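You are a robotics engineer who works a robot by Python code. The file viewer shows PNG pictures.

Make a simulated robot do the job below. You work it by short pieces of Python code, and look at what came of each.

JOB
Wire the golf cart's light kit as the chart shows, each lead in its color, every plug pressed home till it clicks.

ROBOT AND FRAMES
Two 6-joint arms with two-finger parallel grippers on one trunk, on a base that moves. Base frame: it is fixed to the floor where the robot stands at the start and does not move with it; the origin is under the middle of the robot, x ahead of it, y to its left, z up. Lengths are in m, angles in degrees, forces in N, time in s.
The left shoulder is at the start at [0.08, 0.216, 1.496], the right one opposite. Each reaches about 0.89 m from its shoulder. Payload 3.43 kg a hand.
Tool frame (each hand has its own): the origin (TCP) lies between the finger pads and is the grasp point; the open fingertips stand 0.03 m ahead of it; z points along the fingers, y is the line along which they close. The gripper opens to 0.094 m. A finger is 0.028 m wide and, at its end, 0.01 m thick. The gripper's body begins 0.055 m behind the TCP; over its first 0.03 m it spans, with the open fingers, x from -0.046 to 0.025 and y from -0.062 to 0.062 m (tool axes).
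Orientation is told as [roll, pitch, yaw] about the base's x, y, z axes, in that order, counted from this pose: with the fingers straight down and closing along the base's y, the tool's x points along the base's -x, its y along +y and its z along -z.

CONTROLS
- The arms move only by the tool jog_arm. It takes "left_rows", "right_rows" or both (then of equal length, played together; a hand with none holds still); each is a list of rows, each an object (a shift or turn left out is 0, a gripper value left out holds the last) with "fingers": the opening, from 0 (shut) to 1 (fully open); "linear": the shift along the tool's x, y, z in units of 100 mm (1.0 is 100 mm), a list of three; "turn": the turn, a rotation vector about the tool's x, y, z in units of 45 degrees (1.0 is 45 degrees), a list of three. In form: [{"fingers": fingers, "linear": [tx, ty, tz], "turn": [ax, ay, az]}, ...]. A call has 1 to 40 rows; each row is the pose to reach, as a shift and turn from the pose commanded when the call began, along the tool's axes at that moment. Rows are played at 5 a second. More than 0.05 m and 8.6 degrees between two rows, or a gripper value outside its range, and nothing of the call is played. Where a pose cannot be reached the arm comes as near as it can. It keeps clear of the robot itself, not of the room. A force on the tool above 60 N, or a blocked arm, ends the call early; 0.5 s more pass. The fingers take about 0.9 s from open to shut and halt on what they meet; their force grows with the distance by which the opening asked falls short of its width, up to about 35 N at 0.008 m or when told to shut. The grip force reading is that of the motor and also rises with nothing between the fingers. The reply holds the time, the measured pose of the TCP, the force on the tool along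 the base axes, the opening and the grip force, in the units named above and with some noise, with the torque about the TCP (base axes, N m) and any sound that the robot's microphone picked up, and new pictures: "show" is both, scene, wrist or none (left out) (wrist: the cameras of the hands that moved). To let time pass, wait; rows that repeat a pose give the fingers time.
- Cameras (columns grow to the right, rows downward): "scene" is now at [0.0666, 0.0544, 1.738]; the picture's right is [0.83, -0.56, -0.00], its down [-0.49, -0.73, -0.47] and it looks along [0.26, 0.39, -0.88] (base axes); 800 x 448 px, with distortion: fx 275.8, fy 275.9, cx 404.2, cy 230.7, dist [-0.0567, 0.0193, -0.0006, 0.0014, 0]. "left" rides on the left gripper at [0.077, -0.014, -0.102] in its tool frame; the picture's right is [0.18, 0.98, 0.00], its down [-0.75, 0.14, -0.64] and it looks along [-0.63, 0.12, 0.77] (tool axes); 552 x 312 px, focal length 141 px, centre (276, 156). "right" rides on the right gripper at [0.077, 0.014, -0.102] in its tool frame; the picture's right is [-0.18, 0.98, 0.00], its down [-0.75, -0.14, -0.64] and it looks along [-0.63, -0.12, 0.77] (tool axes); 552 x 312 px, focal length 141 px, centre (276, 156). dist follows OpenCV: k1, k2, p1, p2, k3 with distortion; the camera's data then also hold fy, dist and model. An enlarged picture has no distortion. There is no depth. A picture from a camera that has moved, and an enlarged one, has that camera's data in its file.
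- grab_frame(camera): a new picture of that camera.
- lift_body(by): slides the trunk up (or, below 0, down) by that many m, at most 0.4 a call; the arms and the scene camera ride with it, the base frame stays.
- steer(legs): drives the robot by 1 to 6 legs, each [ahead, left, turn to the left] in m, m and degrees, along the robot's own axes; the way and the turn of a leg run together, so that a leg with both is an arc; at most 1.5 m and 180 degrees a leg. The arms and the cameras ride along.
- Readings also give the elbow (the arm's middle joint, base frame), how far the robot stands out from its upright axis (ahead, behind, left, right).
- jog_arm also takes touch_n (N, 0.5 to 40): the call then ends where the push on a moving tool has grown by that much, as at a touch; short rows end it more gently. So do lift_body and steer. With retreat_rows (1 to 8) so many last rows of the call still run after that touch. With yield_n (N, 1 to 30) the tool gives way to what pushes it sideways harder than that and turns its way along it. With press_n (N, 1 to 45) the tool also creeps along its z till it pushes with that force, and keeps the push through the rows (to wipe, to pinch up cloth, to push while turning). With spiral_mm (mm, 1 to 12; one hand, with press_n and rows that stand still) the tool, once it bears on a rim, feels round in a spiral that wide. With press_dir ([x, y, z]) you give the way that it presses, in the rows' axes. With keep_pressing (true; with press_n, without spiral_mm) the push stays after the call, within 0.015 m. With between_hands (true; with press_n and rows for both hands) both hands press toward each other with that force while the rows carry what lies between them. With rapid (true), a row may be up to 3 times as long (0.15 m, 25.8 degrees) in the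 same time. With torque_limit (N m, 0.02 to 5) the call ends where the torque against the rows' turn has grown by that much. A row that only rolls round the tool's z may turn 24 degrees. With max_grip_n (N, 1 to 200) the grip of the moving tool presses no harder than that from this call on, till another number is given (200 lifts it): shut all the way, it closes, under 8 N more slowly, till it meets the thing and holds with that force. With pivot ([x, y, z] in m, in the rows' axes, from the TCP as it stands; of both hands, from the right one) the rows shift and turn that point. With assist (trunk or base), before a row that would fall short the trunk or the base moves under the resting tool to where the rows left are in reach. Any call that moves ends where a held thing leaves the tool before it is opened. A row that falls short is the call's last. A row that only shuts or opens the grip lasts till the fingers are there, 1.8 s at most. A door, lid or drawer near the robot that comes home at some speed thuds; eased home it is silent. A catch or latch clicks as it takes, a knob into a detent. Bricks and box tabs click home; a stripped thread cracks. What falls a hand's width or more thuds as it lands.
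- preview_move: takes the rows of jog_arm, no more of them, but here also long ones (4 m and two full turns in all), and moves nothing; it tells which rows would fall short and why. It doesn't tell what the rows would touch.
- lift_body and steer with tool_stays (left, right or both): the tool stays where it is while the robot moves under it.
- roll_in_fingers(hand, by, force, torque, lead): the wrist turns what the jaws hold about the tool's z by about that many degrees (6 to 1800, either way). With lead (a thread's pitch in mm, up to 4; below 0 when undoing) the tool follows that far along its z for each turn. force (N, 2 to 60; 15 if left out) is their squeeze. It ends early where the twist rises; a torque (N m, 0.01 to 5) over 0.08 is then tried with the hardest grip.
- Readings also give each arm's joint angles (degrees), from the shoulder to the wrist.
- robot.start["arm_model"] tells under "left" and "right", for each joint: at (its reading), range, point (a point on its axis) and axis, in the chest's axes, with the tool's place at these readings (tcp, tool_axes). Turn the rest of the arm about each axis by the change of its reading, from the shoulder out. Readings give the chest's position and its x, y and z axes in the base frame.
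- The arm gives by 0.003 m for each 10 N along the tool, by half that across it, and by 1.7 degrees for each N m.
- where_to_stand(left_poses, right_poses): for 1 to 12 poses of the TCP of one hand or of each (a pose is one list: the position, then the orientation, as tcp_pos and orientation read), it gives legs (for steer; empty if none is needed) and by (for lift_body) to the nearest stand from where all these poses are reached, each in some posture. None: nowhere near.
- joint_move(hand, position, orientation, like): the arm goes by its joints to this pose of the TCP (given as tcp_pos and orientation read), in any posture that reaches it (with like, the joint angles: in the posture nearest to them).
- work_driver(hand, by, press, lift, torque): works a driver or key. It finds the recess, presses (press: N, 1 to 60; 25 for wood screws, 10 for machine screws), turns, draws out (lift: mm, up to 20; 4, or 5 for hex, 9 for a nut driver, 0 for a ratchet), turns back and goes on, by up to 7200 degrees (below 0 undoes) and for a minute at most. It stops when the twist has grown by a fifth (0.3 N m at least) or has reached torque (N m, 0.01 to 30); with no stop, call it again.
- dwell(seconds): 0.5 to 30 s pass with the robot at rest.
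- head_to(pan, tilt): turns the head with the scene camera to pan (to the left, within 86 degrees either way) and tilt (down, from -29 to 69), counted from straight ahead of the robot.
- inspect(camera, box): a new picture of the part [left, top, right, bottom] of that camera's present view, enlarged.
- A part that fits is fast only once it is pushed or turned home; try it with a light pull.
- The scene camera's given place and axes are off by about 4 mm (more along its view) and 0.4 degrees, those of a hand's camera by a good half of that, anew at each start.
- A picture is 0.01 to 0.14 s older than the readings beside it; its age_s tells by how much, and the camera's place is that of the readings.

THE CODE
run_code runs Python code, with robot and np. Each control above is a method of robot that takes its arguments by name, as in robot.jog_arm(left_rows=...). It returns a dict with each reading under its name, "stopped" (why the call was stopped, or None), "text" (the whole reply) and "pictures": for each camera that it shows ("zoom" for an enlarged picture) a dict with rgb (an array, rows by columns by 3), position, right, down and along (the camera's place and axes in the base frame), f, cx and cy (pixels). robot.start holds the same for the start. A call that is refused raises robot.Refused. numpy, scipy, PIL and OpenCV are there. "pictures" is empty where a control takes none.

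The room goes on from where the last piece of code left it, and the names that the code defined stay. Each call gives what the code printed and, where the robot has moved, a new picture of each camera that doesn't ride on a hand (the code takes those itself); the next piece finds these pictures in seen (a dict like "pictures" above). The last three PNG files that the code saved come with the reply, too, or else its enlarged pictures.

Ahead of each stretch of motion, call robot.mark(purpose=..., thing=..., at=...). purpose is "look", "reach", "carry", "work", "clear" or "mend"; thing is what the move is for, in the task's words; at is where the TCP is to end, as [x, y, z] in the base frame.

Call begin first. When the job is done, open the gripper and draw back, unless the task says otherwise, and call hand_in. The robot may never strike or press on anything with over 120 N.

Request:
begin()

```text
The code runs in /workdir/runs/start0.
time_s: 0.0
left_tcp_pos: [0.4191, 0.5165, 0.9998]
left_orientation: [0.0, 0.1, -0.1]
left_force: [0.9, -0.4, -0.5]
left_ft_torque: [0.02, 0.03, -0.01]
left_finger_gap: 0.094
left_finger_force: 0.1
left_joint angles: [41.6, 16.0, 0.0, 89.2, 0.0, -105.2, -41.6]
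left_elbow: [0.1786, 0.3052, 1.1547]
right_tcp_pos: [0.5247, 0.0909, 1.1104]
right_orientation: [0.1, -0.1, 0.0]
right_force: [0.1, 0.0, -0.3]
right_ft_torque: [0.0, -0.03, 0.01]
right_finger_gap: 0.0939
right_finger_force: 0.1
right_joint angles: [-34.6, 34.3, 0.0, 80.3, 0.0, -114.5, 34.6]
right_elbow: [0.2732, -0.0811, 1.2169]
trunk travel left (down, up): [-0.827, 0.013]
robot x, y, heading: [-0.0019, -0.0004, -0.1]
stands out: [0.578, 0.332, 0.578, 0.313]
chest position: [0.0009, 0.0002, 1.4958]
chest axes: [[1.0, 0.0, -0.0002], [0.0, 1.0, -0.0001], [0.0002, 0.0001, 1.0]]
head pan, tilt: [56.3, 61.8]
at 0 s; pictures: scene
```

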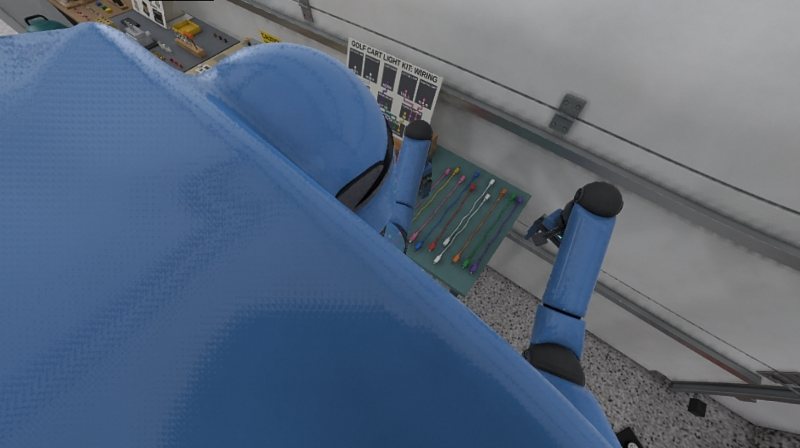

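```python
import json
print(robot.start.keys())
print(robot.start['text'] if 'text' in robot.start else '')
print(json.dumps(robot.start['arm_model'],default=lambda o:np.asarray(o).tolist()))
from PIL import Image
def save(p,name,scale=1):
    im=Image.fromarray(np.asarray(p['rgb']).astype(np.uint8))
    if scale!=1: im=im.resize((int(im.width*scale),int(im.height*scale)),Image.LANCZOS)
    im.save(name)
r=robot.grab_frame(camera='left'); print(r['text']); pl=r['pictures']['left']; save(pl,'l.png',2)
r=robot.grab_frame(camera='right'); pr=r['pictures']['right']; save(pr,'r.png',2)
r=robot.inspect(camera='scene',box=[330,20,470,160]); print(r['text']); save(r['pictures']['zoom'],'z.png')
print({k:v for k,v in pl.items() if k!='rgb'})
```

```text
dict_keys(['stopped', 'text', 'time_s', 'left_tcp_pos', 'left_orientation', 'left_force', 'left_ft_torque', 'left_finger_gap', 'left_finger_force', 'left_joint angles', 'left_elbow', 'right_tcp_pos', 'right_orientation', 'right_force', 'right_ft_torque', 'right_finger_gap', 'right_finger_force', 'right_joint angles', 'right_elbow', 'trunk travel left (down, up)', 'robot x, y, heading', 'stands out', 'chest position', 'chest axes', 'head pan, tilt', 'pictures', 'arm_model'])
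time_s: 0.0
left_tcp_pos: [0.4191, 0.5165, 0.9998]
left_orientation: [0.0, 0.1, -0.1]
left_force: [0.9, -0.4, -0.5]
left_ft_torque: [0.02, 0.03, -0.01]
left_finger_gap: 0.094
left_finger_force: 0.1
left_joint angles: [41.6, 16.0, 0.0, 89.2, 0.0, -105.2, -41.6]
left_elbow: [0.1786, 0.3052, 1.1547]
right_tcp_pos: [0.5247, 0.0909, 1.1104]
right_orientation: [0.1, -0.1, 0.0]
right_force: [0.1, 0.0, -0.3]
right_ft_torque: [0.0, -0.03, 0.01]
right_finger_gap: 0.0939
right_finger_force: 0.1
right_joint angles: [-34.6, 34.3, 0.0, 80.3, 0.0, -114.5, 34.6]
right_elbow: [0.2732, -0.0811, 1.2169]
trunk travel left (down, up): [-0.827, 0.013]
robot x, y, heading: [-0.0019, -0.0004, -0.1]
stands out: [0.578, 0.332, 0.578, 0.313]
chest position: [0.0009, 0.0002, 1.4958]
chest axes: [[1.0, 0.0, -0.0002], [0.0, 1.0, -0.0001], [0.0002, 0.0001, 1.0]]
head pan, tilt: [56.3, 61.8]
{"left": {"at": [41.6, 16.01, 0.0, 89.19, 0.0, -105.2, -41.6], "range": [[-107.0, 107.0], [-66.0, 124.0], [0.0, 0.0], [2.0, 147.0], [-164.0, 164.0], [-115.0, 115.0], [-172.0, 172.0]], "point": [[0.0796, 0.2154, 0.1021], [0.0797, 0.2154, 0.0003], [0.1021, 0.2354, -0.1042], [0.1811, 0.3055, -0.3379], [0.2617, 0.377, -0.3469], [0.4175, 0.5154, -0.2903], [0.4175, 0.5154, -0.3603]], "axis": [[-0.0002, -0.0001, 1.0], [0.6639, -0.7478, 0.0001], [0.0, 0.0, 0.0], [0.6639, -0.7478, 0.0001], [-0.7216, -0.6407, -0.2624], [0.6639, -0.7478, 0.0], [-0.0002, -0.0002, 1.0]], "slides": [false, false, false, false, false, false, false], "tcp": [0.4175, 0.5154, -0.4953], "tool_axes": [[-1.0, 0.0, -0.0002], [0.0, 1.0, 0.0002], [0.0002, 0.0002, -1.0]]}, "right": {"at": [-34.62, 34.28, 0.0, 80.35, 0.04, -114.47, 34.63], "range": [[-107.0, 107.0], [-66.0, 124.0], [0.0, 0.0], [2.0, 147.0], [-164.0, 164.0], [-115.0, 115.0], [-172.0, 172.0]],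 "point": [[0.0796, -0.2158, 0.1021], [0.0797, -0.2158, 0.0002], [0.1301, -0.181, -0.0896], [0.2729, -0.0824, -0.2784], [0.3616, -0.0212, -0.2697], [0.5231, 0.0903, -0.1796], [0.5233, 0.0905, -0.2496]], "axis": [[0.0002, 0.0001, -1.0], [0.5682, -0.8229, 0.0], [0.0, 0.0, 0.0], [0.5682, -0.8229, 0.0], [0.748, 0.5164, 0.4169], [0.5684, -0.8228, -0.0005], [0.0022, 0.0022, -1.0]], "slides": [false, false, false, false, false, false, false], "tcp": [0.5236, 0.0908, -0.3846], "tool_axes": [[-1.0, -0.0002, -0.0022], [-0.0002, 1.0, 0.0022], [0.0022, 0.0022, -1.0]]}}
taken
3.07 times; it has an f, cx and cy of its own
{'position': array([0.3408, 0.5003, 1.1028]), 'right': array([-1.839e-01,  9.829e-01,  5.000e-04]), 'down': array([0.754 , 0.1407, 0.6416]), 'along': array([ 0.6307,  0.1183, -0.7671]), 'f': 141.0, 'cx': 276.0, 'cy': 156.0, 'age_s': 0.039}
at 0 s; pictures: l.png, r.png, z.png
```

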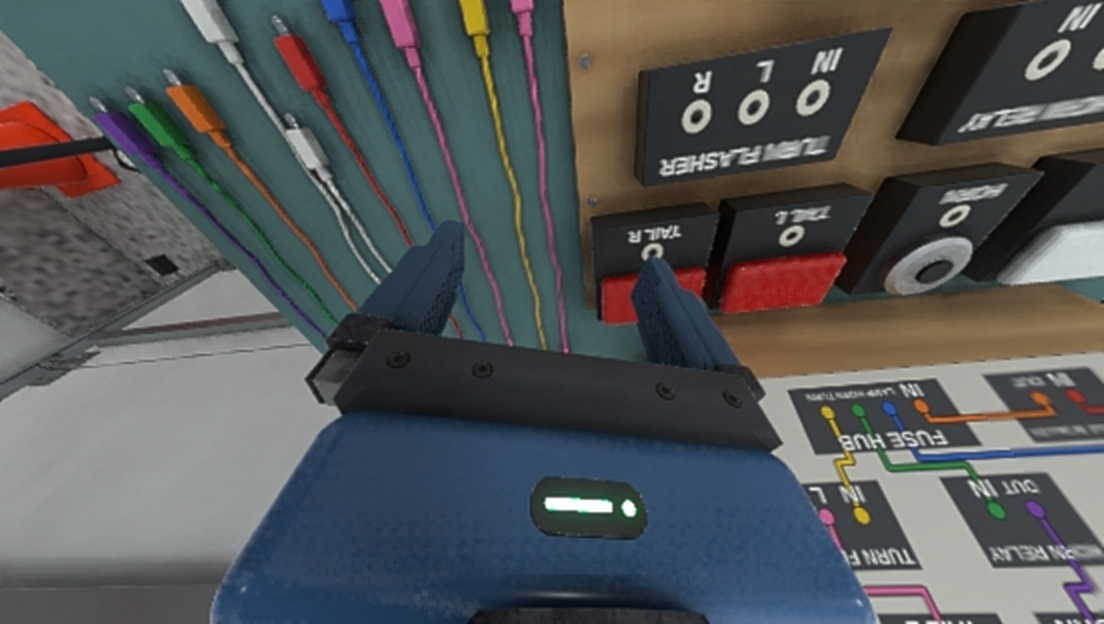

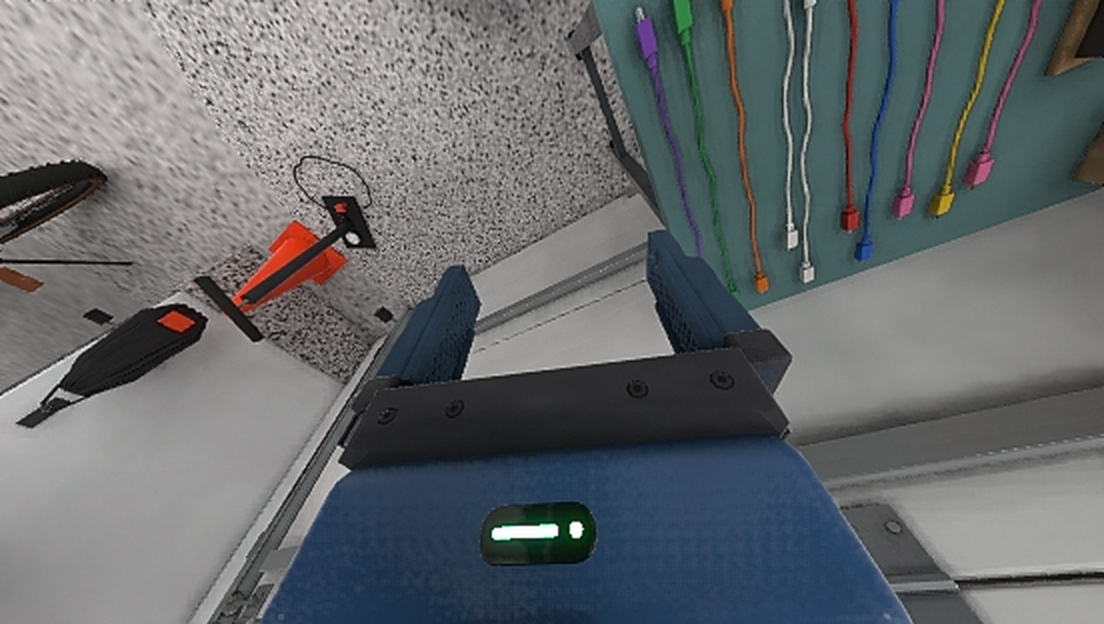

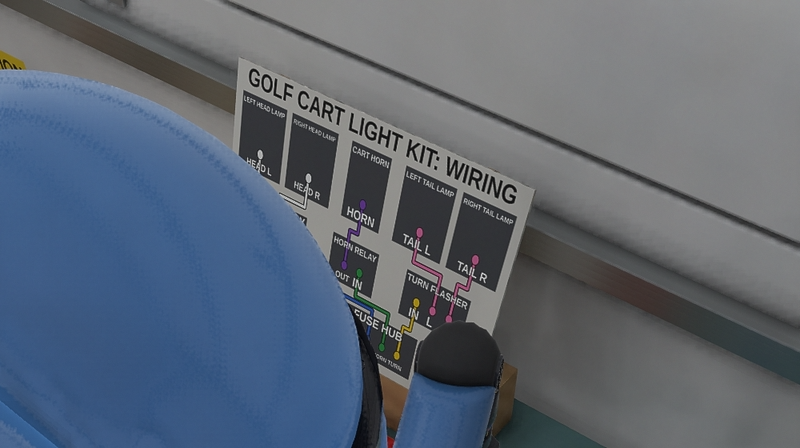

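```python
import cv2
def ray(p,u,v):
    f=p['f']; fy=p.get('fy',f)
    if p.get('dist') is not None and np.any(p['dist']):
        K=np.array([[f,0,p['cx']],[0,fy,p['cy']],[0,0,1.]])
        x,y=cv2.undistortPoints(np.array([[[u,v]]],float),K,np.array(p['dist'],float))[0,0]
    else:
        x,y=(u-p['cx'])/f,(v-p['cy'])/fy
    d=np.array(p['right'])*x+np.array(p['down'])*y+np.array(p['along'])
    return np.array(p['position'],float),d/np.linalg.norm(d)
def onz(p,u,v,z):
    o,d=ray(p,u,v); return o+d*(z-o[2])/d[2]
def proj(p,X):
    X=np.atleast_2d(np.asarray(X,float))-np.array(p['position'])
    c=np.stack([X@p['right'],X@p['down'],X@p['along']],1)
    f=p['f']; fy=p.get('fy',f)
    if p.get('dist') is not None and np.any(p['dist']):
        K=np.array([[f,0,p['cx']],[0,fy,p['cy']],[0,0,1.]])
        uv=cv2.projectPoints(c,np.zeros(3),np.zeros(3),K,np.array(p['dist'],float))[0][:,0]
    else:
        uv=np.stack([f*c[:,0]/c[:,2]+p['cx'],fy*c[:,1]/c[:,2]+p['cy']],1)
    return uv if len(uv)>1 else uv[0]
def tri(obs):
    A=np.zeros((3,3));b=np.zeros(3);R=[]
    for p,u,v in obs:
        o,d=ray(p,u,v);M=np.eye(3)-np.outer(d,d);A+=M;b+=M@o;R.append((o,M))
    X=np.linalg.solve(A,b)
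    return X,[float(np.linalg.norm(M@(X-o))) for o,M in R]
np.set_printoptions(precision=4,suppress=True,linewidth=160)
s0=robot.grab_frame(camera='scene')['pictures']['scene']
print({k:v for k,v in s0.items() if k!='rgb'})
z1=robot.inspect(camera='scene',box=[390,130,550,310])['pictures']['zoom']; save(z1,'z1.png'); print(z1['rgb'].shape,{k:v for k,v in z1.items() if k!='rgb'})
z2=robot.inspect(camera='scene',box=[0,0,300,110])['pictures']['zoom']; save(z2,'z2.png')
z3=robot.inspect(camera='left',box=[380,170,552,312])['pictures']['zoom']; save(z3,'z3.png')
```

```text
{'position': array([0.0666, 0.0544, 1.738 ]), 'right': array([ 0.8316, -0.5553, -0.0001]), 'down': array([-0.4895, -0.7329, -0.4725]), 'along': array([ 0.2623,  0.393 , -0.8813]), 'f': 275.8, 'cx': 404.2, 'cy': 230.7, 'fy': 275.9, 'dist': array([-0.0567,  0.0193, -0.0006,  0.0014,  0.    ]), 'model': 'radial', 'age_s': 0.029}
(448, 800, 3) {'position': array([0.0666, 0.0544, 1.738 ]), 'right': array([ 0.8316, -0.5553, -0.0001]), 'down': array([-0.4895, -0.7329, -0.4725]), 'along': array([ 0.2623,  0.393 , -0.8813]), 'f': 674.2, 'cx': 236.1, 'cy': 250.5, 'age_s': 0.029}
at 0 s; pictures: z1.png, z2.png, z3.png
```

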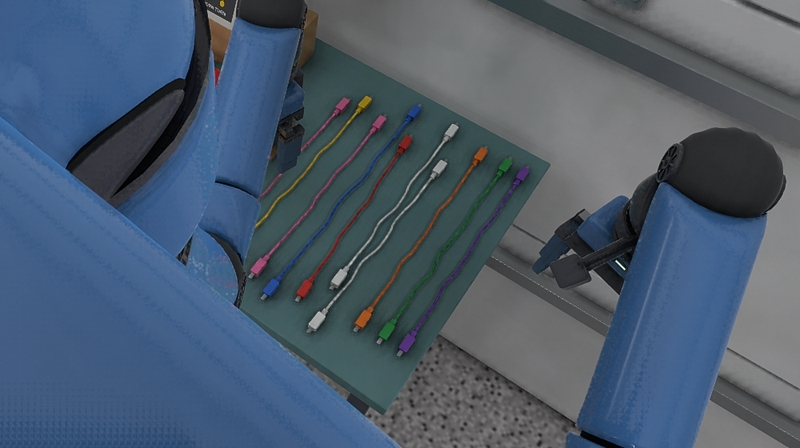

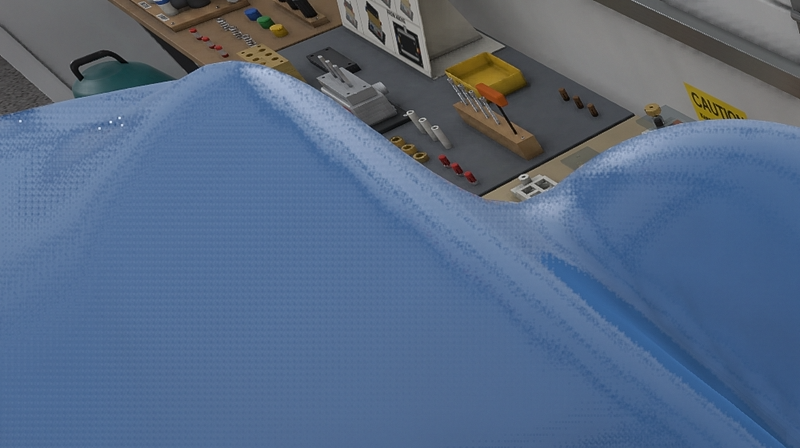

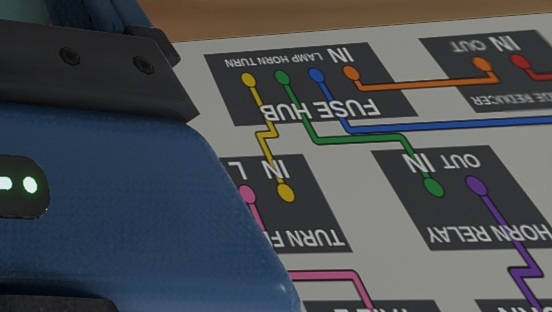

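```python
# plug centres: z1 px, right cam (2x), left cam (2x)
print('pink far',tri([(z1,342,104),(pr,980/2,168/2)]))
print('yel far',tri([(z1,364,103),(pr,942/2,203/2)]))
print('red far',tri([(z1,404,143),(pr,850/2,218/2)]))
print('orange far',tri([(z1,481,155),(pr,761/2,284/2)]))
print('purple near',tri([(z1,407,343),(pr,646/2,38/2),(pl,117/2,130/2)]))
print('red near',tri([(z1,304,288),(pl,300/2,60/2)]))
print('white near',tri([(z1,339,278),(pl,308/2,147/2)]))
for z in (0.86,0.88):
  print(z,[onz(z1,*q,z) for q in [(550,165),(384,413),(318,40),(245,312)]])
print('tail R socket',onz(pl,652/2,250/2,0.9), 'flasher R',onz(pl,696/2,116/2,0.9), onz(pl,565/2,0,0.88),onz(pl,590/2,320/2,0.88))
```

```text
pink far (array([0.6235, 0.5758, 0.8607]), [0.004844118385438341, 0.004844118385438423])
yel far (array([0.659 , 0.5592, 0.8595]), [0.002435813287682016, 0.0024358132876820364])
red far (array([0.6612, 0.4593, 0.8568]), [0.0032783118558201855, 0.00327831185582015])
orange far (array([0.7481, 0.3731, 0.858 ]), [0.0025855144772128583, 0.0025855144772127937])
purple near (array([0.4364, 0.1938, 0.8614]), [0.0058701248911996445, 0.0021593233435678854, 0.0077402911034713025])
red near (array([0.3677, 0.3405, 0.8644]), [0.005607446928576653, 0.005607446928576666])
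white near (array([0.4205, 0.3256, 0.8603]), [0.0055325675298585255, 0.005532567529858612])
0.86 [array([0.8272, 0.2975, 0.86  ]), array([0.3549, 0.1378, 0.86  ]), array([0.6842, 0.7177, 0.86  ]), array([0.2837, 0.3572, 0.86  ])]
0.88 [array([0.8098, 0.2919, 0.88  ]), array([0.3483, 0.1359, 0.88  ]), array([0.6701, 0.7026, 0.88  ]), array([0.2788, 0.3503, 0.88  ])]
tail R socket [0.4301 0.5977 0.9   ] flasher R [0.3429 0.5877 0.9   ] [0.3088 0.5015 0.88  ] [0.5274 0.5761 0.88  ]
at 0 s; pictures: none, as the robot has not moved
```

```python
za=robot.inspect(camera='left',box=[110,0,202,92])['pictures']['zoom']; save(za,'za.png',2)
zb=robot.inspect(camera='left',box=[310,10,450,100])['pictures']['zoom']; save(zb,'zb.png',2)
zc=robot.inspect(camera='scene',box=[530,195,600,265])['pictures']['zoom']; save(zc,'zc.png',1.5)
print(za['rgb'].shape,za['f'],zb['f'],zc['f'])
```

```text
(312, 552, 3) 478.2 488.8 1725.1
at 0 s; pictures: za.png, zb.png, zc.png
```

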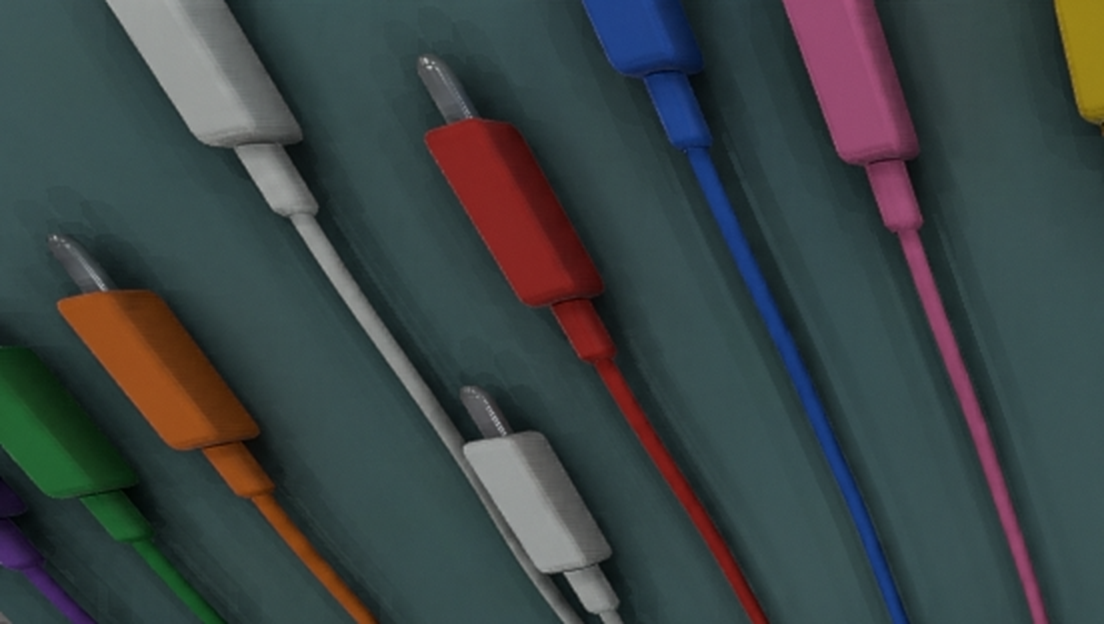

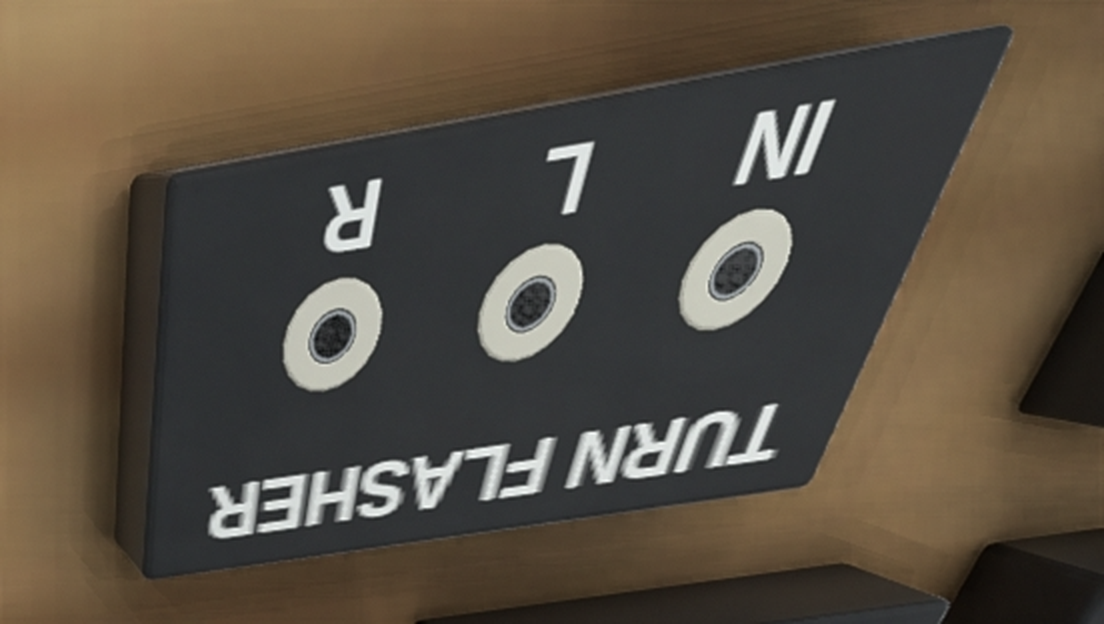

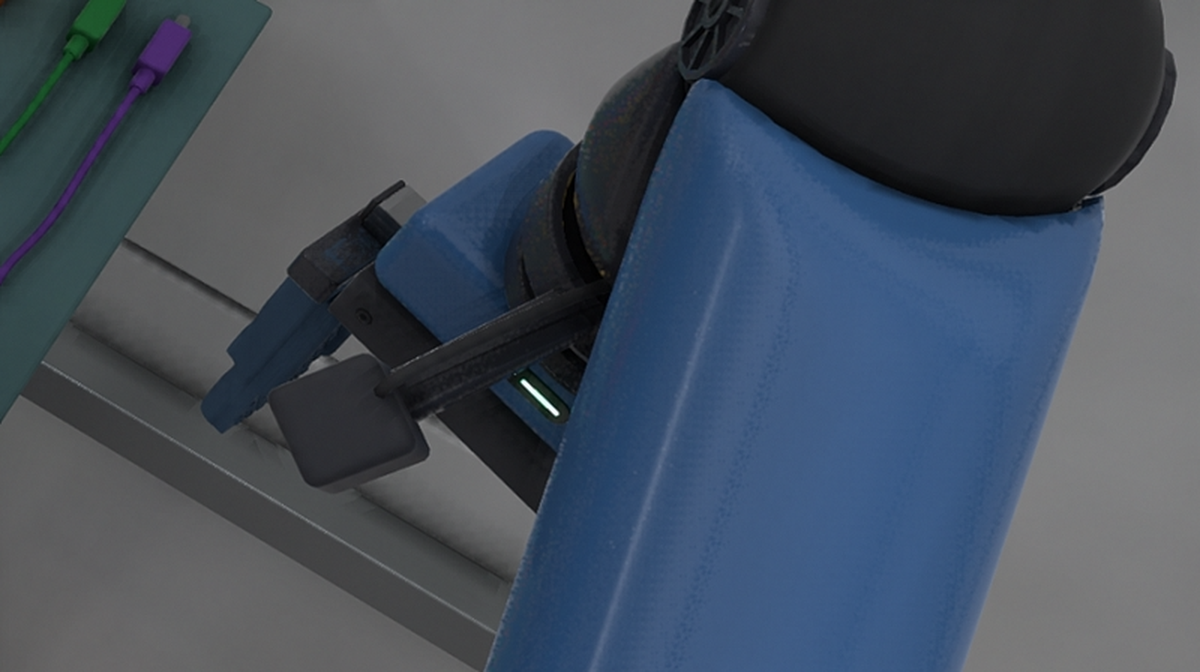

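```python
from scipy.spatial.transform import Rotation as Rot
from scipy.optimize import least_squares
zt=0.852
# red plug: top face corners, pin tip, rear bottom
for z in (0.866,0.868):
    P=[onz(za,u/2,v/2,z) for u,v in [(425,135),(480,119),(577,292),(524,304)]]
    print([round(float(np.linalg.norm(P[i]-P[(i+1)%4])),4) for i in range(4)])
a=onz(za,428/2,55/2,0.86); b=onz(za,470/2,135/2,0.86); c=onz(za,570/2,300/2,0.86); d=onz(za,600/2,358/2,0.86)
print('pin',np.linalg.norm(a-b),'body',np.linalg.norm(b-c),'boot',np.linalg.norm(c-d))
for z in (0.88,0.89,0.9):
    S=[onz(zb,u/2,v/2,z) for u,v in [(333,335),(532,302),(736,270)]]
    print(z,S,np.linalg.norm(S[0]-S[1]),np.degrees(np.arctan2(*(S[2]-S[0])[[1,0]])))
AM=robot.start['arm_model']
def fk_chest(h,q,pts=False):
    m=AM[h]; R=np.eye(3); t=np.zeros(3); P=[]
    for i in range(7):
        ax=np.array(m['axis'][i]); p=np.array(m['point'][i])
        P.append(R@p+t)
        if np.linalg.norm(ax)<0.5: continue
        Ri=Rot.from_rotvec(ax/np.linalg.norm(ax)*np.radians(q[i]-m['at'][i])).as_matrix()
        t=t+R@(p-Ri@p); R=R@Ri
    X=R@np.array(m['tcp'])+t; T=R@np.array(m['tool_axes']).T
    return (X,T,P) if pts else (X,T)
for h in ('left','right'):
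    X,T,P=fk_chest(h,[0,0,0,90,0,0,0],True); print(h,X,T,np.array(P))
R0=np.diag([-1.,1,-1])
def ori2R(o): return Rot.from_euler('xyz',o,degrees=True).as_matrix()@R0
def R2ori(R): return Rot.from_matrix(R@R0).as_euler('xyz',degrees=True)
```

```text
[0.0112, 0.0244, 0.0114, 0.0241]
[0.0111, 0.0241, 0.0113, 0.0239]
pin 0.010252597349803393 body 0.024348272296966643 boot 0.009405028804807446
0.88 [array([0.3434, 0.597 , 0.88  ]), array([0.332 , 0.6306, 0.88  ]), array([0.3209, 0.664 , 0.88  ])] 0.03549357456612607 108.52080531215726
0.89 [array([0.3433, 0.5926, 0.89  ]), array([0.3324, 0.6247, 0.89  ]), array([0.3218, 0.6567, 0.89  ])] 0.03390050568972893 108.52080531215732
0.9 [array([0.3431, 0.5883, 0.9   ]), array([0.3328, 0.6189, 0.9   ]), array([0.3227, 0.6493, 0.9   ])] 0.03230743681333192 108.5208053121573
left [ 0.6393  0.2154 -0.3991] [[ 0.0003  0.      1.    ]
 [ 0.0001  1.     -0.    ]
 [-1.      0.0001  0.0003]] [[ 0.0796  0.2154  0.1021]
 [ 0.0797  0.2153  0.0003]
 [ 0.0797  0.2155 -0.1084]
 [ 0.1168  0.2155 -0.3622]
 [ 0.2184  0.2154 -0.3991]
 [ 0.4343  0.2155 -0.3992]
 [ 0.5043  0.2155 -0.3992]]
right [ 0.6393 -0.2158 -0.399 ] [[ 0.0002 -0.0001  1.    ]
 [-0.0001  1.      0.0001]
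 [-1.     -0.0001  0.0002]] [[ 0.0796 -0.2158  0.1021]
 [ 0.0797 -0.2158  0.0002]
 [ 0.0797 -0.2158 -0.1085]
 [ 0.1168 -0.2158 -0.3622]
 [ 0.2183 -0.2158 -0.3992]
 [ 0.4343 -0.2158 -0.3991]
 [ 0.5043 -0.2158 -0.3991]]
at 0 s; pictures: none, as the robot has not moved
```

```python
TH=np.radians(18.52); U=np.array([np.cos(TH),np.sin(TH),0]); V=np.array([-np.sin(TH),np.cos(TH),0]); Z=np.array([0,0,1.])
RB=np.stack([U,V,Z],1)
C0=onz(z1,384,413,0.853)*[1,1,0]
def toB(X): return (np.asarray(X)-C0)@RB
def frB(x): return C0+RB@np.asarray(x,float)
print(C0,toB(onz(z1,550,165,0.853)),toB([0,0,0]))
px={'purple':((407,343),(521,175)),'green':((386,331),(504,165)),'orange':((364,318),(481,155)),'white1':((317,320),(451,131)),'white2':((339,278),(440,168)),'red':((304,288),(404,143)),'blue':((270,288),(414,112)),'pink1':((259,265),(379,123)),'yellow':(None,(364,103)),'pink2':(None,(342,104))}
for k,(a,b) in px.items(): print(k,None if a is None else toB(onz(z1,*a,0.861)),toB(onz(z1,*b,0.861)))
print('yellow near',toB(onz(pl,474/2,15/2,0.861)),'pink2 near',toB(onz(pl,522/2,-5/2,0.861)),'pink1',toB(onz(pl,400/2,22/2,0.861)))
for nm,(u,v) in {'fR':(696,116),'fL':(754,106),'fIN':(813,97),'tailR':(652,250),'tailL':(791,236),'horn':(955,216),'relIN':(1047,60)}.items(): print(nm,toB(onz(pl,u/2,v/2,0.89)))
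L1=np.hypot(0.0371,0.3624); a1=np.arctan2(0.0371,0.3624); L2=np.hypot(0.3175,0.037); a2=np.arctan2(0.037,0.3175)
LIM=np.array(AM['left']['range'])
def ik_chest(h,X,T):
    s=1 if h=='left' else -1
    S=np.array([0.0797,0.2156*s,0.0002]); W=X-0.205*T[:,2]; d=W-S
    yaw=np.arctan2(d[1],d[0]); r=np.hypot(d[0],d[1]); D=np.hypot(r,d[2])
    if D>L1+L2-1e-4 or D<0.15: return []
    phi=np.arctan2(r,-d[2])
    b1=np.arccos((L1**2+D**2-L2**2)/(2*L1*D)); b2=np.arccos((L2**2+D**2-L1**2)/(2*L2*D))
    q2=phi-b1-a1; fa=phi+b2+a2; q4=fa-q2
    f=np.array([np.sin(fa)*np.cos(yaw),np.sin(fa)*np.sin(yaw),-np.cos(fa)]); y=np.array([-np.sin(yaw),np.cos(yaw),0]); F=np.stack([np.cross(y,f),y,f],1)
    M=F.T@T
    out=[]
    for sg in (1,-1):
        b=sg*np.arccos(np.clip(M[2,2],-1,1)); a=np.arctan2(sg*M[1,2],sg*M[0,2]); c=np.arctan2(sg*M[2,1],-sg*M[2,0])
        out.append(np.degrees([s*yaw,q2,0,q4,-s*a,-b,-s*c]))
    return out
for h in ('left','right'):
    for q in ([20,30,0,60,40,-70,100],[-30,10,0,80,-100,-50,-30]):
        X,T=fk_chest(h,q); print(h,q,np.array(ik_chest(h,X,T)))
```

```text
[0.3572 0.1385 0.    ] [0.5025 0.0014 0.853 ] [-0.3826 -0.0178  0.    ]
purple [0.0992 0.0264 0.861 ] [0.4497 0.0291 0.861 ]
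green [0.0966 0.0585 0.861 ] [0.4507 0.0591 0.861 ]
orange [0.0943 0.0932 0.861 ] [0.4458 0.0971 0.861 ]
white1 [0.0516 0.1435 0.861 ] [0.4589 0.1587 0.861 ]
white2 [0.1248 0.1554 0.861 ] [0.3836 0.1363 0.861 ]
red [0.0809 0.1862 0.861 ] [0.391  0.2067 0.861 ]
blue [0.051  0.2247 0.861 ] [0.4562 0.2267 0.861 ]
pink1 [0.071  0.2594 0.861 ] [0.4011 0.2604 0.861 ]
yellow None [0.4217 0.3027 0.861 ]
pink2 None [0.3974 0.3306 0.861 ]
yellow near [0.0655 0.3063 0.861 ] pink2 near [0.0616 0.3362 0.861 ] pink1 [0.0622 0.2614 0.861 ]
fR [0.1307 0.4345 0.89  ]
fL [0.1303 0.4687 0.89  ]
fIN [0.1306 0.5024 0.89  ]
tailR [0.2207 0.4154 0.89  ]
tailL [0.2235 0.5249 0.89  ]
horn [0.2234 0.6429 0.89  ]
relIN [0.131  0.6255 0.89  ]
left [20, 30, 0, 60, 40, -70, 100] [[  19.9792   30.0063    0.       60.0027   39.9904  -69.9799  100.0133]
 [  19.9792   30.0063    0.       60.0027 -140.0096   69.9799  -79.9867]]
left [-30, 10, 0, 80, -100, -50, -30] [[-30.0098  10.0111   0.      80.0101 -99.9995 -50.0029 -30.0222]
 [-30.0098  10.0111   0.      80.0101  80.0005  50.0029 149.9778]]
right [20, 30, 0, 60, 40, -70, 100] [[  20.0284   30.0256    0.       59.9633   40.0193  -69.9998   99.9557]
 [  20.0284   30.0256    0.       59.9633 -139.9807   69.9998  -80.0443]]
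right [-30, 10, 0, 80, -100, -50, -30] [[ -29.9893    9.9952    0.       79.9968 -100.0163  -49.9857  -29.9867]
 [ -29.9893    9.9952    0.       79.9968   79.9837   49.9857  150.0133]]
at 0 s; pictures: none, as the robot has not moved
```

```python
robot.mark(purpose='look',thing='light kit and bench',at=[0.4191,0.5165,0.9998])
r=robot.head_to(pan=0,tilt=60); print(r['text'])
s1=r['pictures']['scene']; save(s1,'s1.png',1.5)
```

```text
time_s: 1.6
left_tcp_pos: [0.4191, 0.5165, 0.9998]
left_orientation: [0.0, 0.1, -0.1]
left_force: [-0.1, -0.8, -0.8]
left_ft_torque: [0.01, 0.01, 0.02]
left_finger_gap: 0.094
left_finger_force: 0.0
left_joint angles: [41.6, 16.0, 0.0, 89.2, 0.0, -105.2, -41.6]
left_elbow: [0.1786, 0.3052, 1.1547]
right_tcp_pos: [0.5247, 0.0909, 1.1104]
right_orientation: [0.1, -0.1, 0.0]
right_force: [-0.2, -0.3, 0.8]
right_ft_torque: [0.02, -0.02, -0.01]
right_finger_gap: 0.0939
right_finger_force: 0.1
right_joint angles: [-34.6, 34.3, 0.0, 80.3, 0.0, -114.5, 34.6]
right_elbow: [0.2732, -0.0811, 1.2169]
trunk travel left (down, up): [-0.827, 0.013]
robot x, y, heading: [-0.0019, -0.0004, -0.1]
stands out: [0.578, 0.332, 0.578, 0.313]
chest position: [0.0009, 0.0002, 1.4958]
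chest axes: [[1.0, 0.0, -0.0002], [0.0, 1.0, -0.0001], [0.0002, 0.0001, 1.0]]
head pan, tilt: [0.1, 60.0]
at 2 s; pictures: scene, s1.png
```

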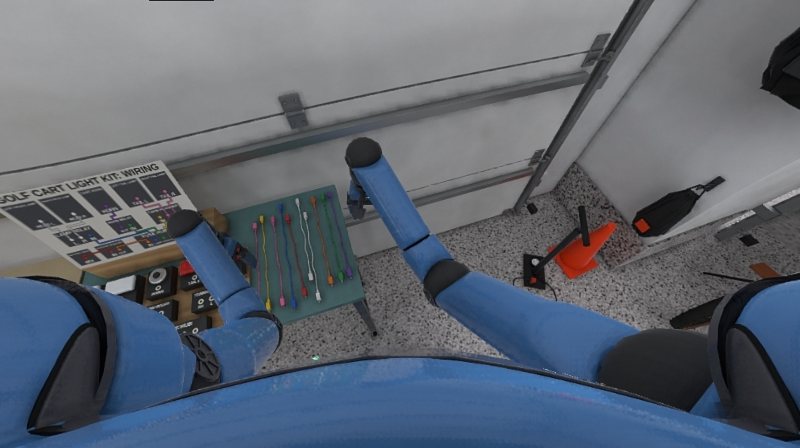

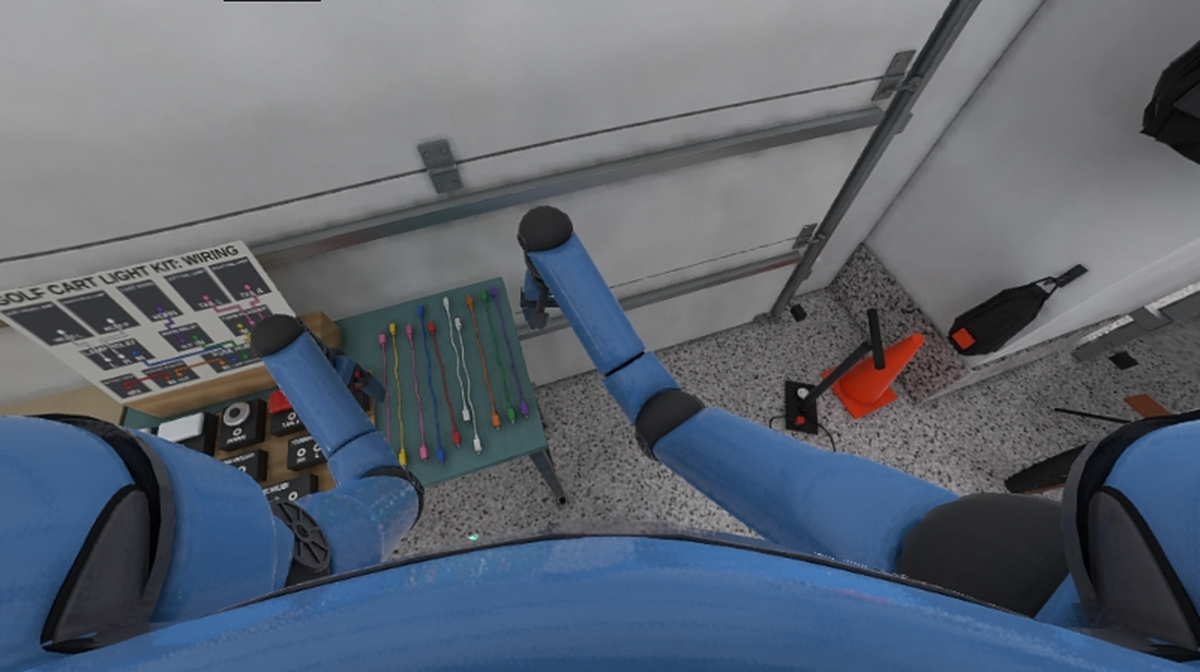

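```python
print({k:v for k,v in s1.items() if k!='rgb'})
zch=robot.inspect(camera='scene',box=[0,155,200,275])['pictures']['zoom']; save(zch,'zch.png',1.6)
zm=robot.inspect(camera='scene',box=[235,175,385,345])['pictures']['zoom']; save(zm,'zm.png',1.6)
zbd=robot.inspect(camera='scene',box=[60,240,260,350])['pictures']['zoom']; save(zbd,'zbd.png',1.6)
print(onz(s1,400,356,0.0),onz(s1,400,356,0.3),toB(onz(s1,375,334,0)))
```

```text
{'position': array([0.0977, 0.0004, 1.7401]), 'right': array([ 0.0018, -1.    ,  0.0001]), 'down': array([-0.8658, -0.0016, -0.5005]), 'along': array([ 0.5005,  0.0008, -0.8658]), 'f': 275.8, 'cx': 404.2, 'cy': 230.7, 'fy': 275.9, 'dist': array([-0.0567,  0.0193, -0.0006,  0.0014,  0.    ]), 'model': 'radial', 'age_s': 0.042}
[0.2604 0.0254 0.    ] [0.2324 0.0211 0.3   ] [0.037  0.0286 0.    ]
at 2 s; pictures: zch.png, zm.png, zbd.png
```

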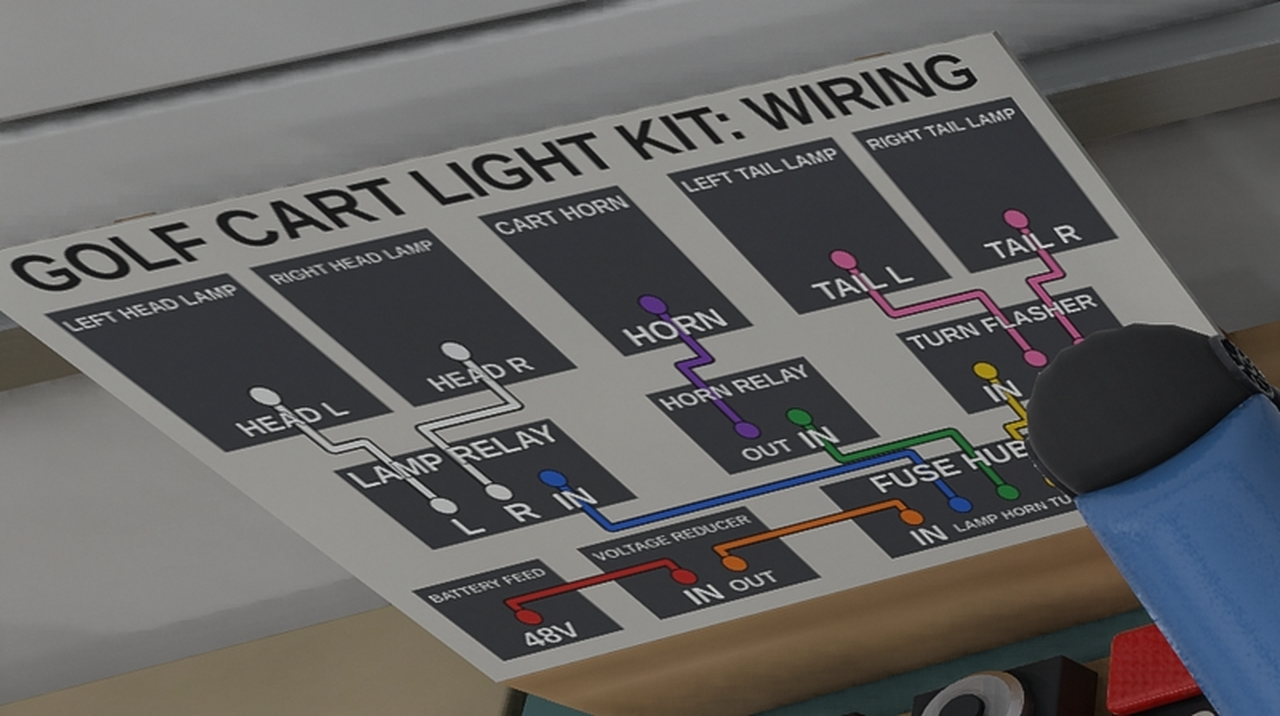

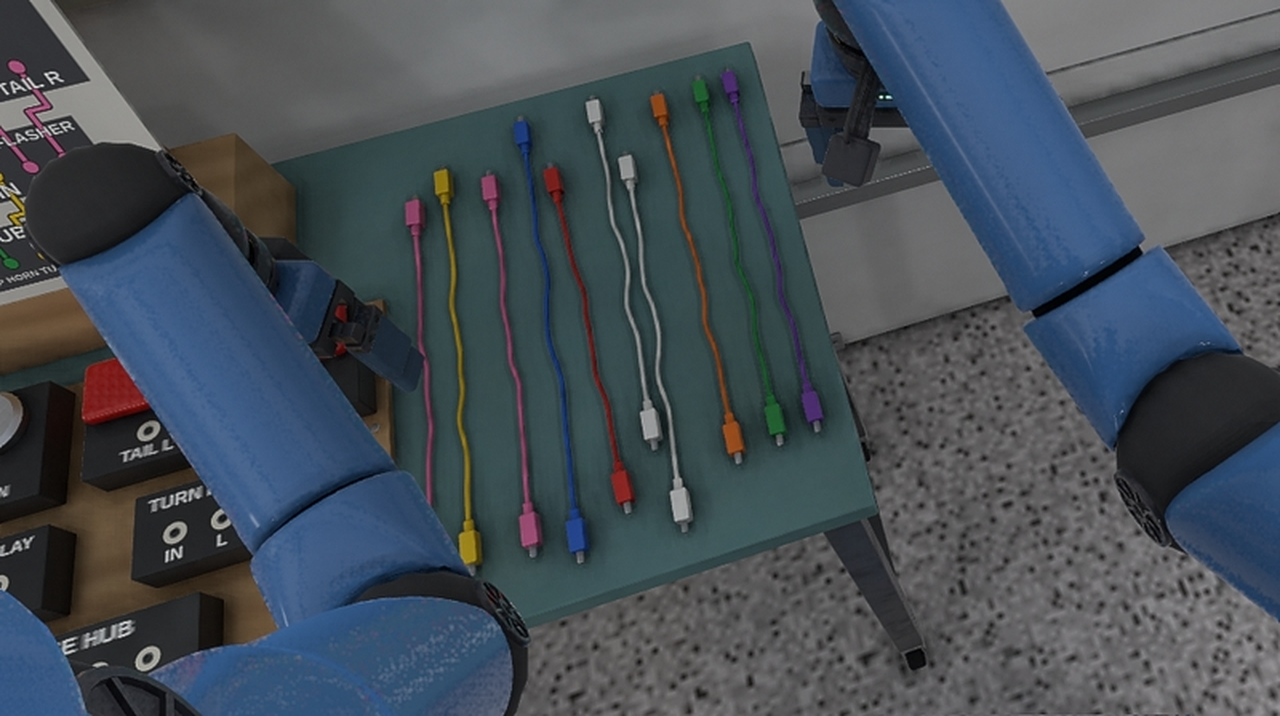

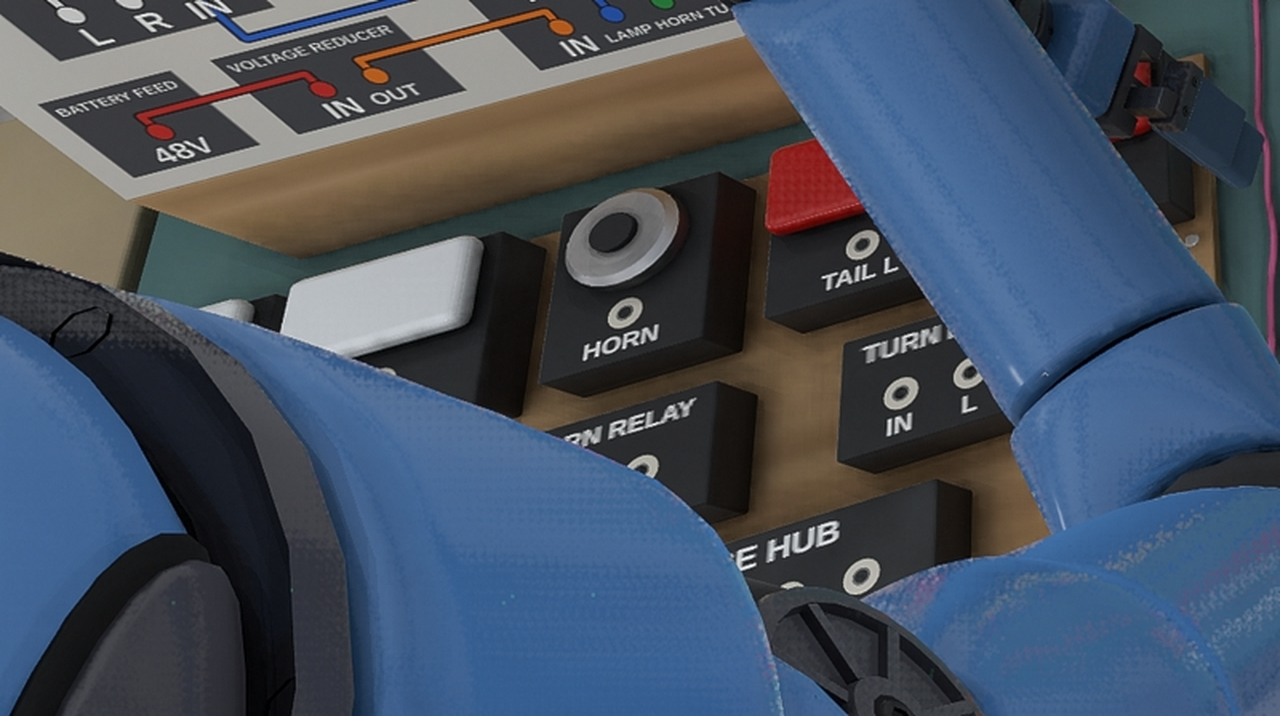

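```python
from PIL import ImageDraw
def overlay(p,pts,name,scale=1.6,col=(0,255,0),r_=3):
    im=Image.fromarray(np.asarray(p['rgb']).astype(np.uint8)); im=im.resize((int(im.width*scale),int(im.height*scale)),Image.LANCZOS)
    d=ImageDraw.Draw(im)
    if len(pts):
        uv=np.atleast_2d(proj(p,pts))
        for u,v in uv:
            u,v=(u+.5)*scale-.5,(v+.5)*scale-.5
            d.line([u-r_,v,u+r_,v],fill=col); d.line([u,v-r_,u,v+r_],fill=col)
    im.save(name)
Xl=np.array(r['left_tcp_pos']); Tl=ori2R(r['left_orientation'])
zf=robot.inspect(camera='scene',box=[215,235,275,280])['pictures']['zoom']
pts=[Xl+Tl@np.array([x,-0.057,z]) for x in (-0.014,0.014) for z in (0.03,0.0,-0.03)]
overlay(zf,pts,'zf.png')
zg=robot.inspect(camera='left',box=[170,95,270,185])['pictures']['zoom']
pts=[Xl+Tl@np.array([x,-0.047,z]) for x in (-0.014,0.014) for z in (0.03,0.0,-0.03)]
overlay(zg,pts,'zg.png',2)
zh=robot.inspect(camera='left',box=[290,110,390,200])['pictures']['zoom']
pts=[Xl+Tl@np.array([x,0.047,z]) for x in (-0.014,0.014) for z in (0.03,0.0,-0.03)]
overlay(zh,pts,'zh.png',2)
```

```text
at 2 s; pictures: zf.png, zg.png, zh.png
```

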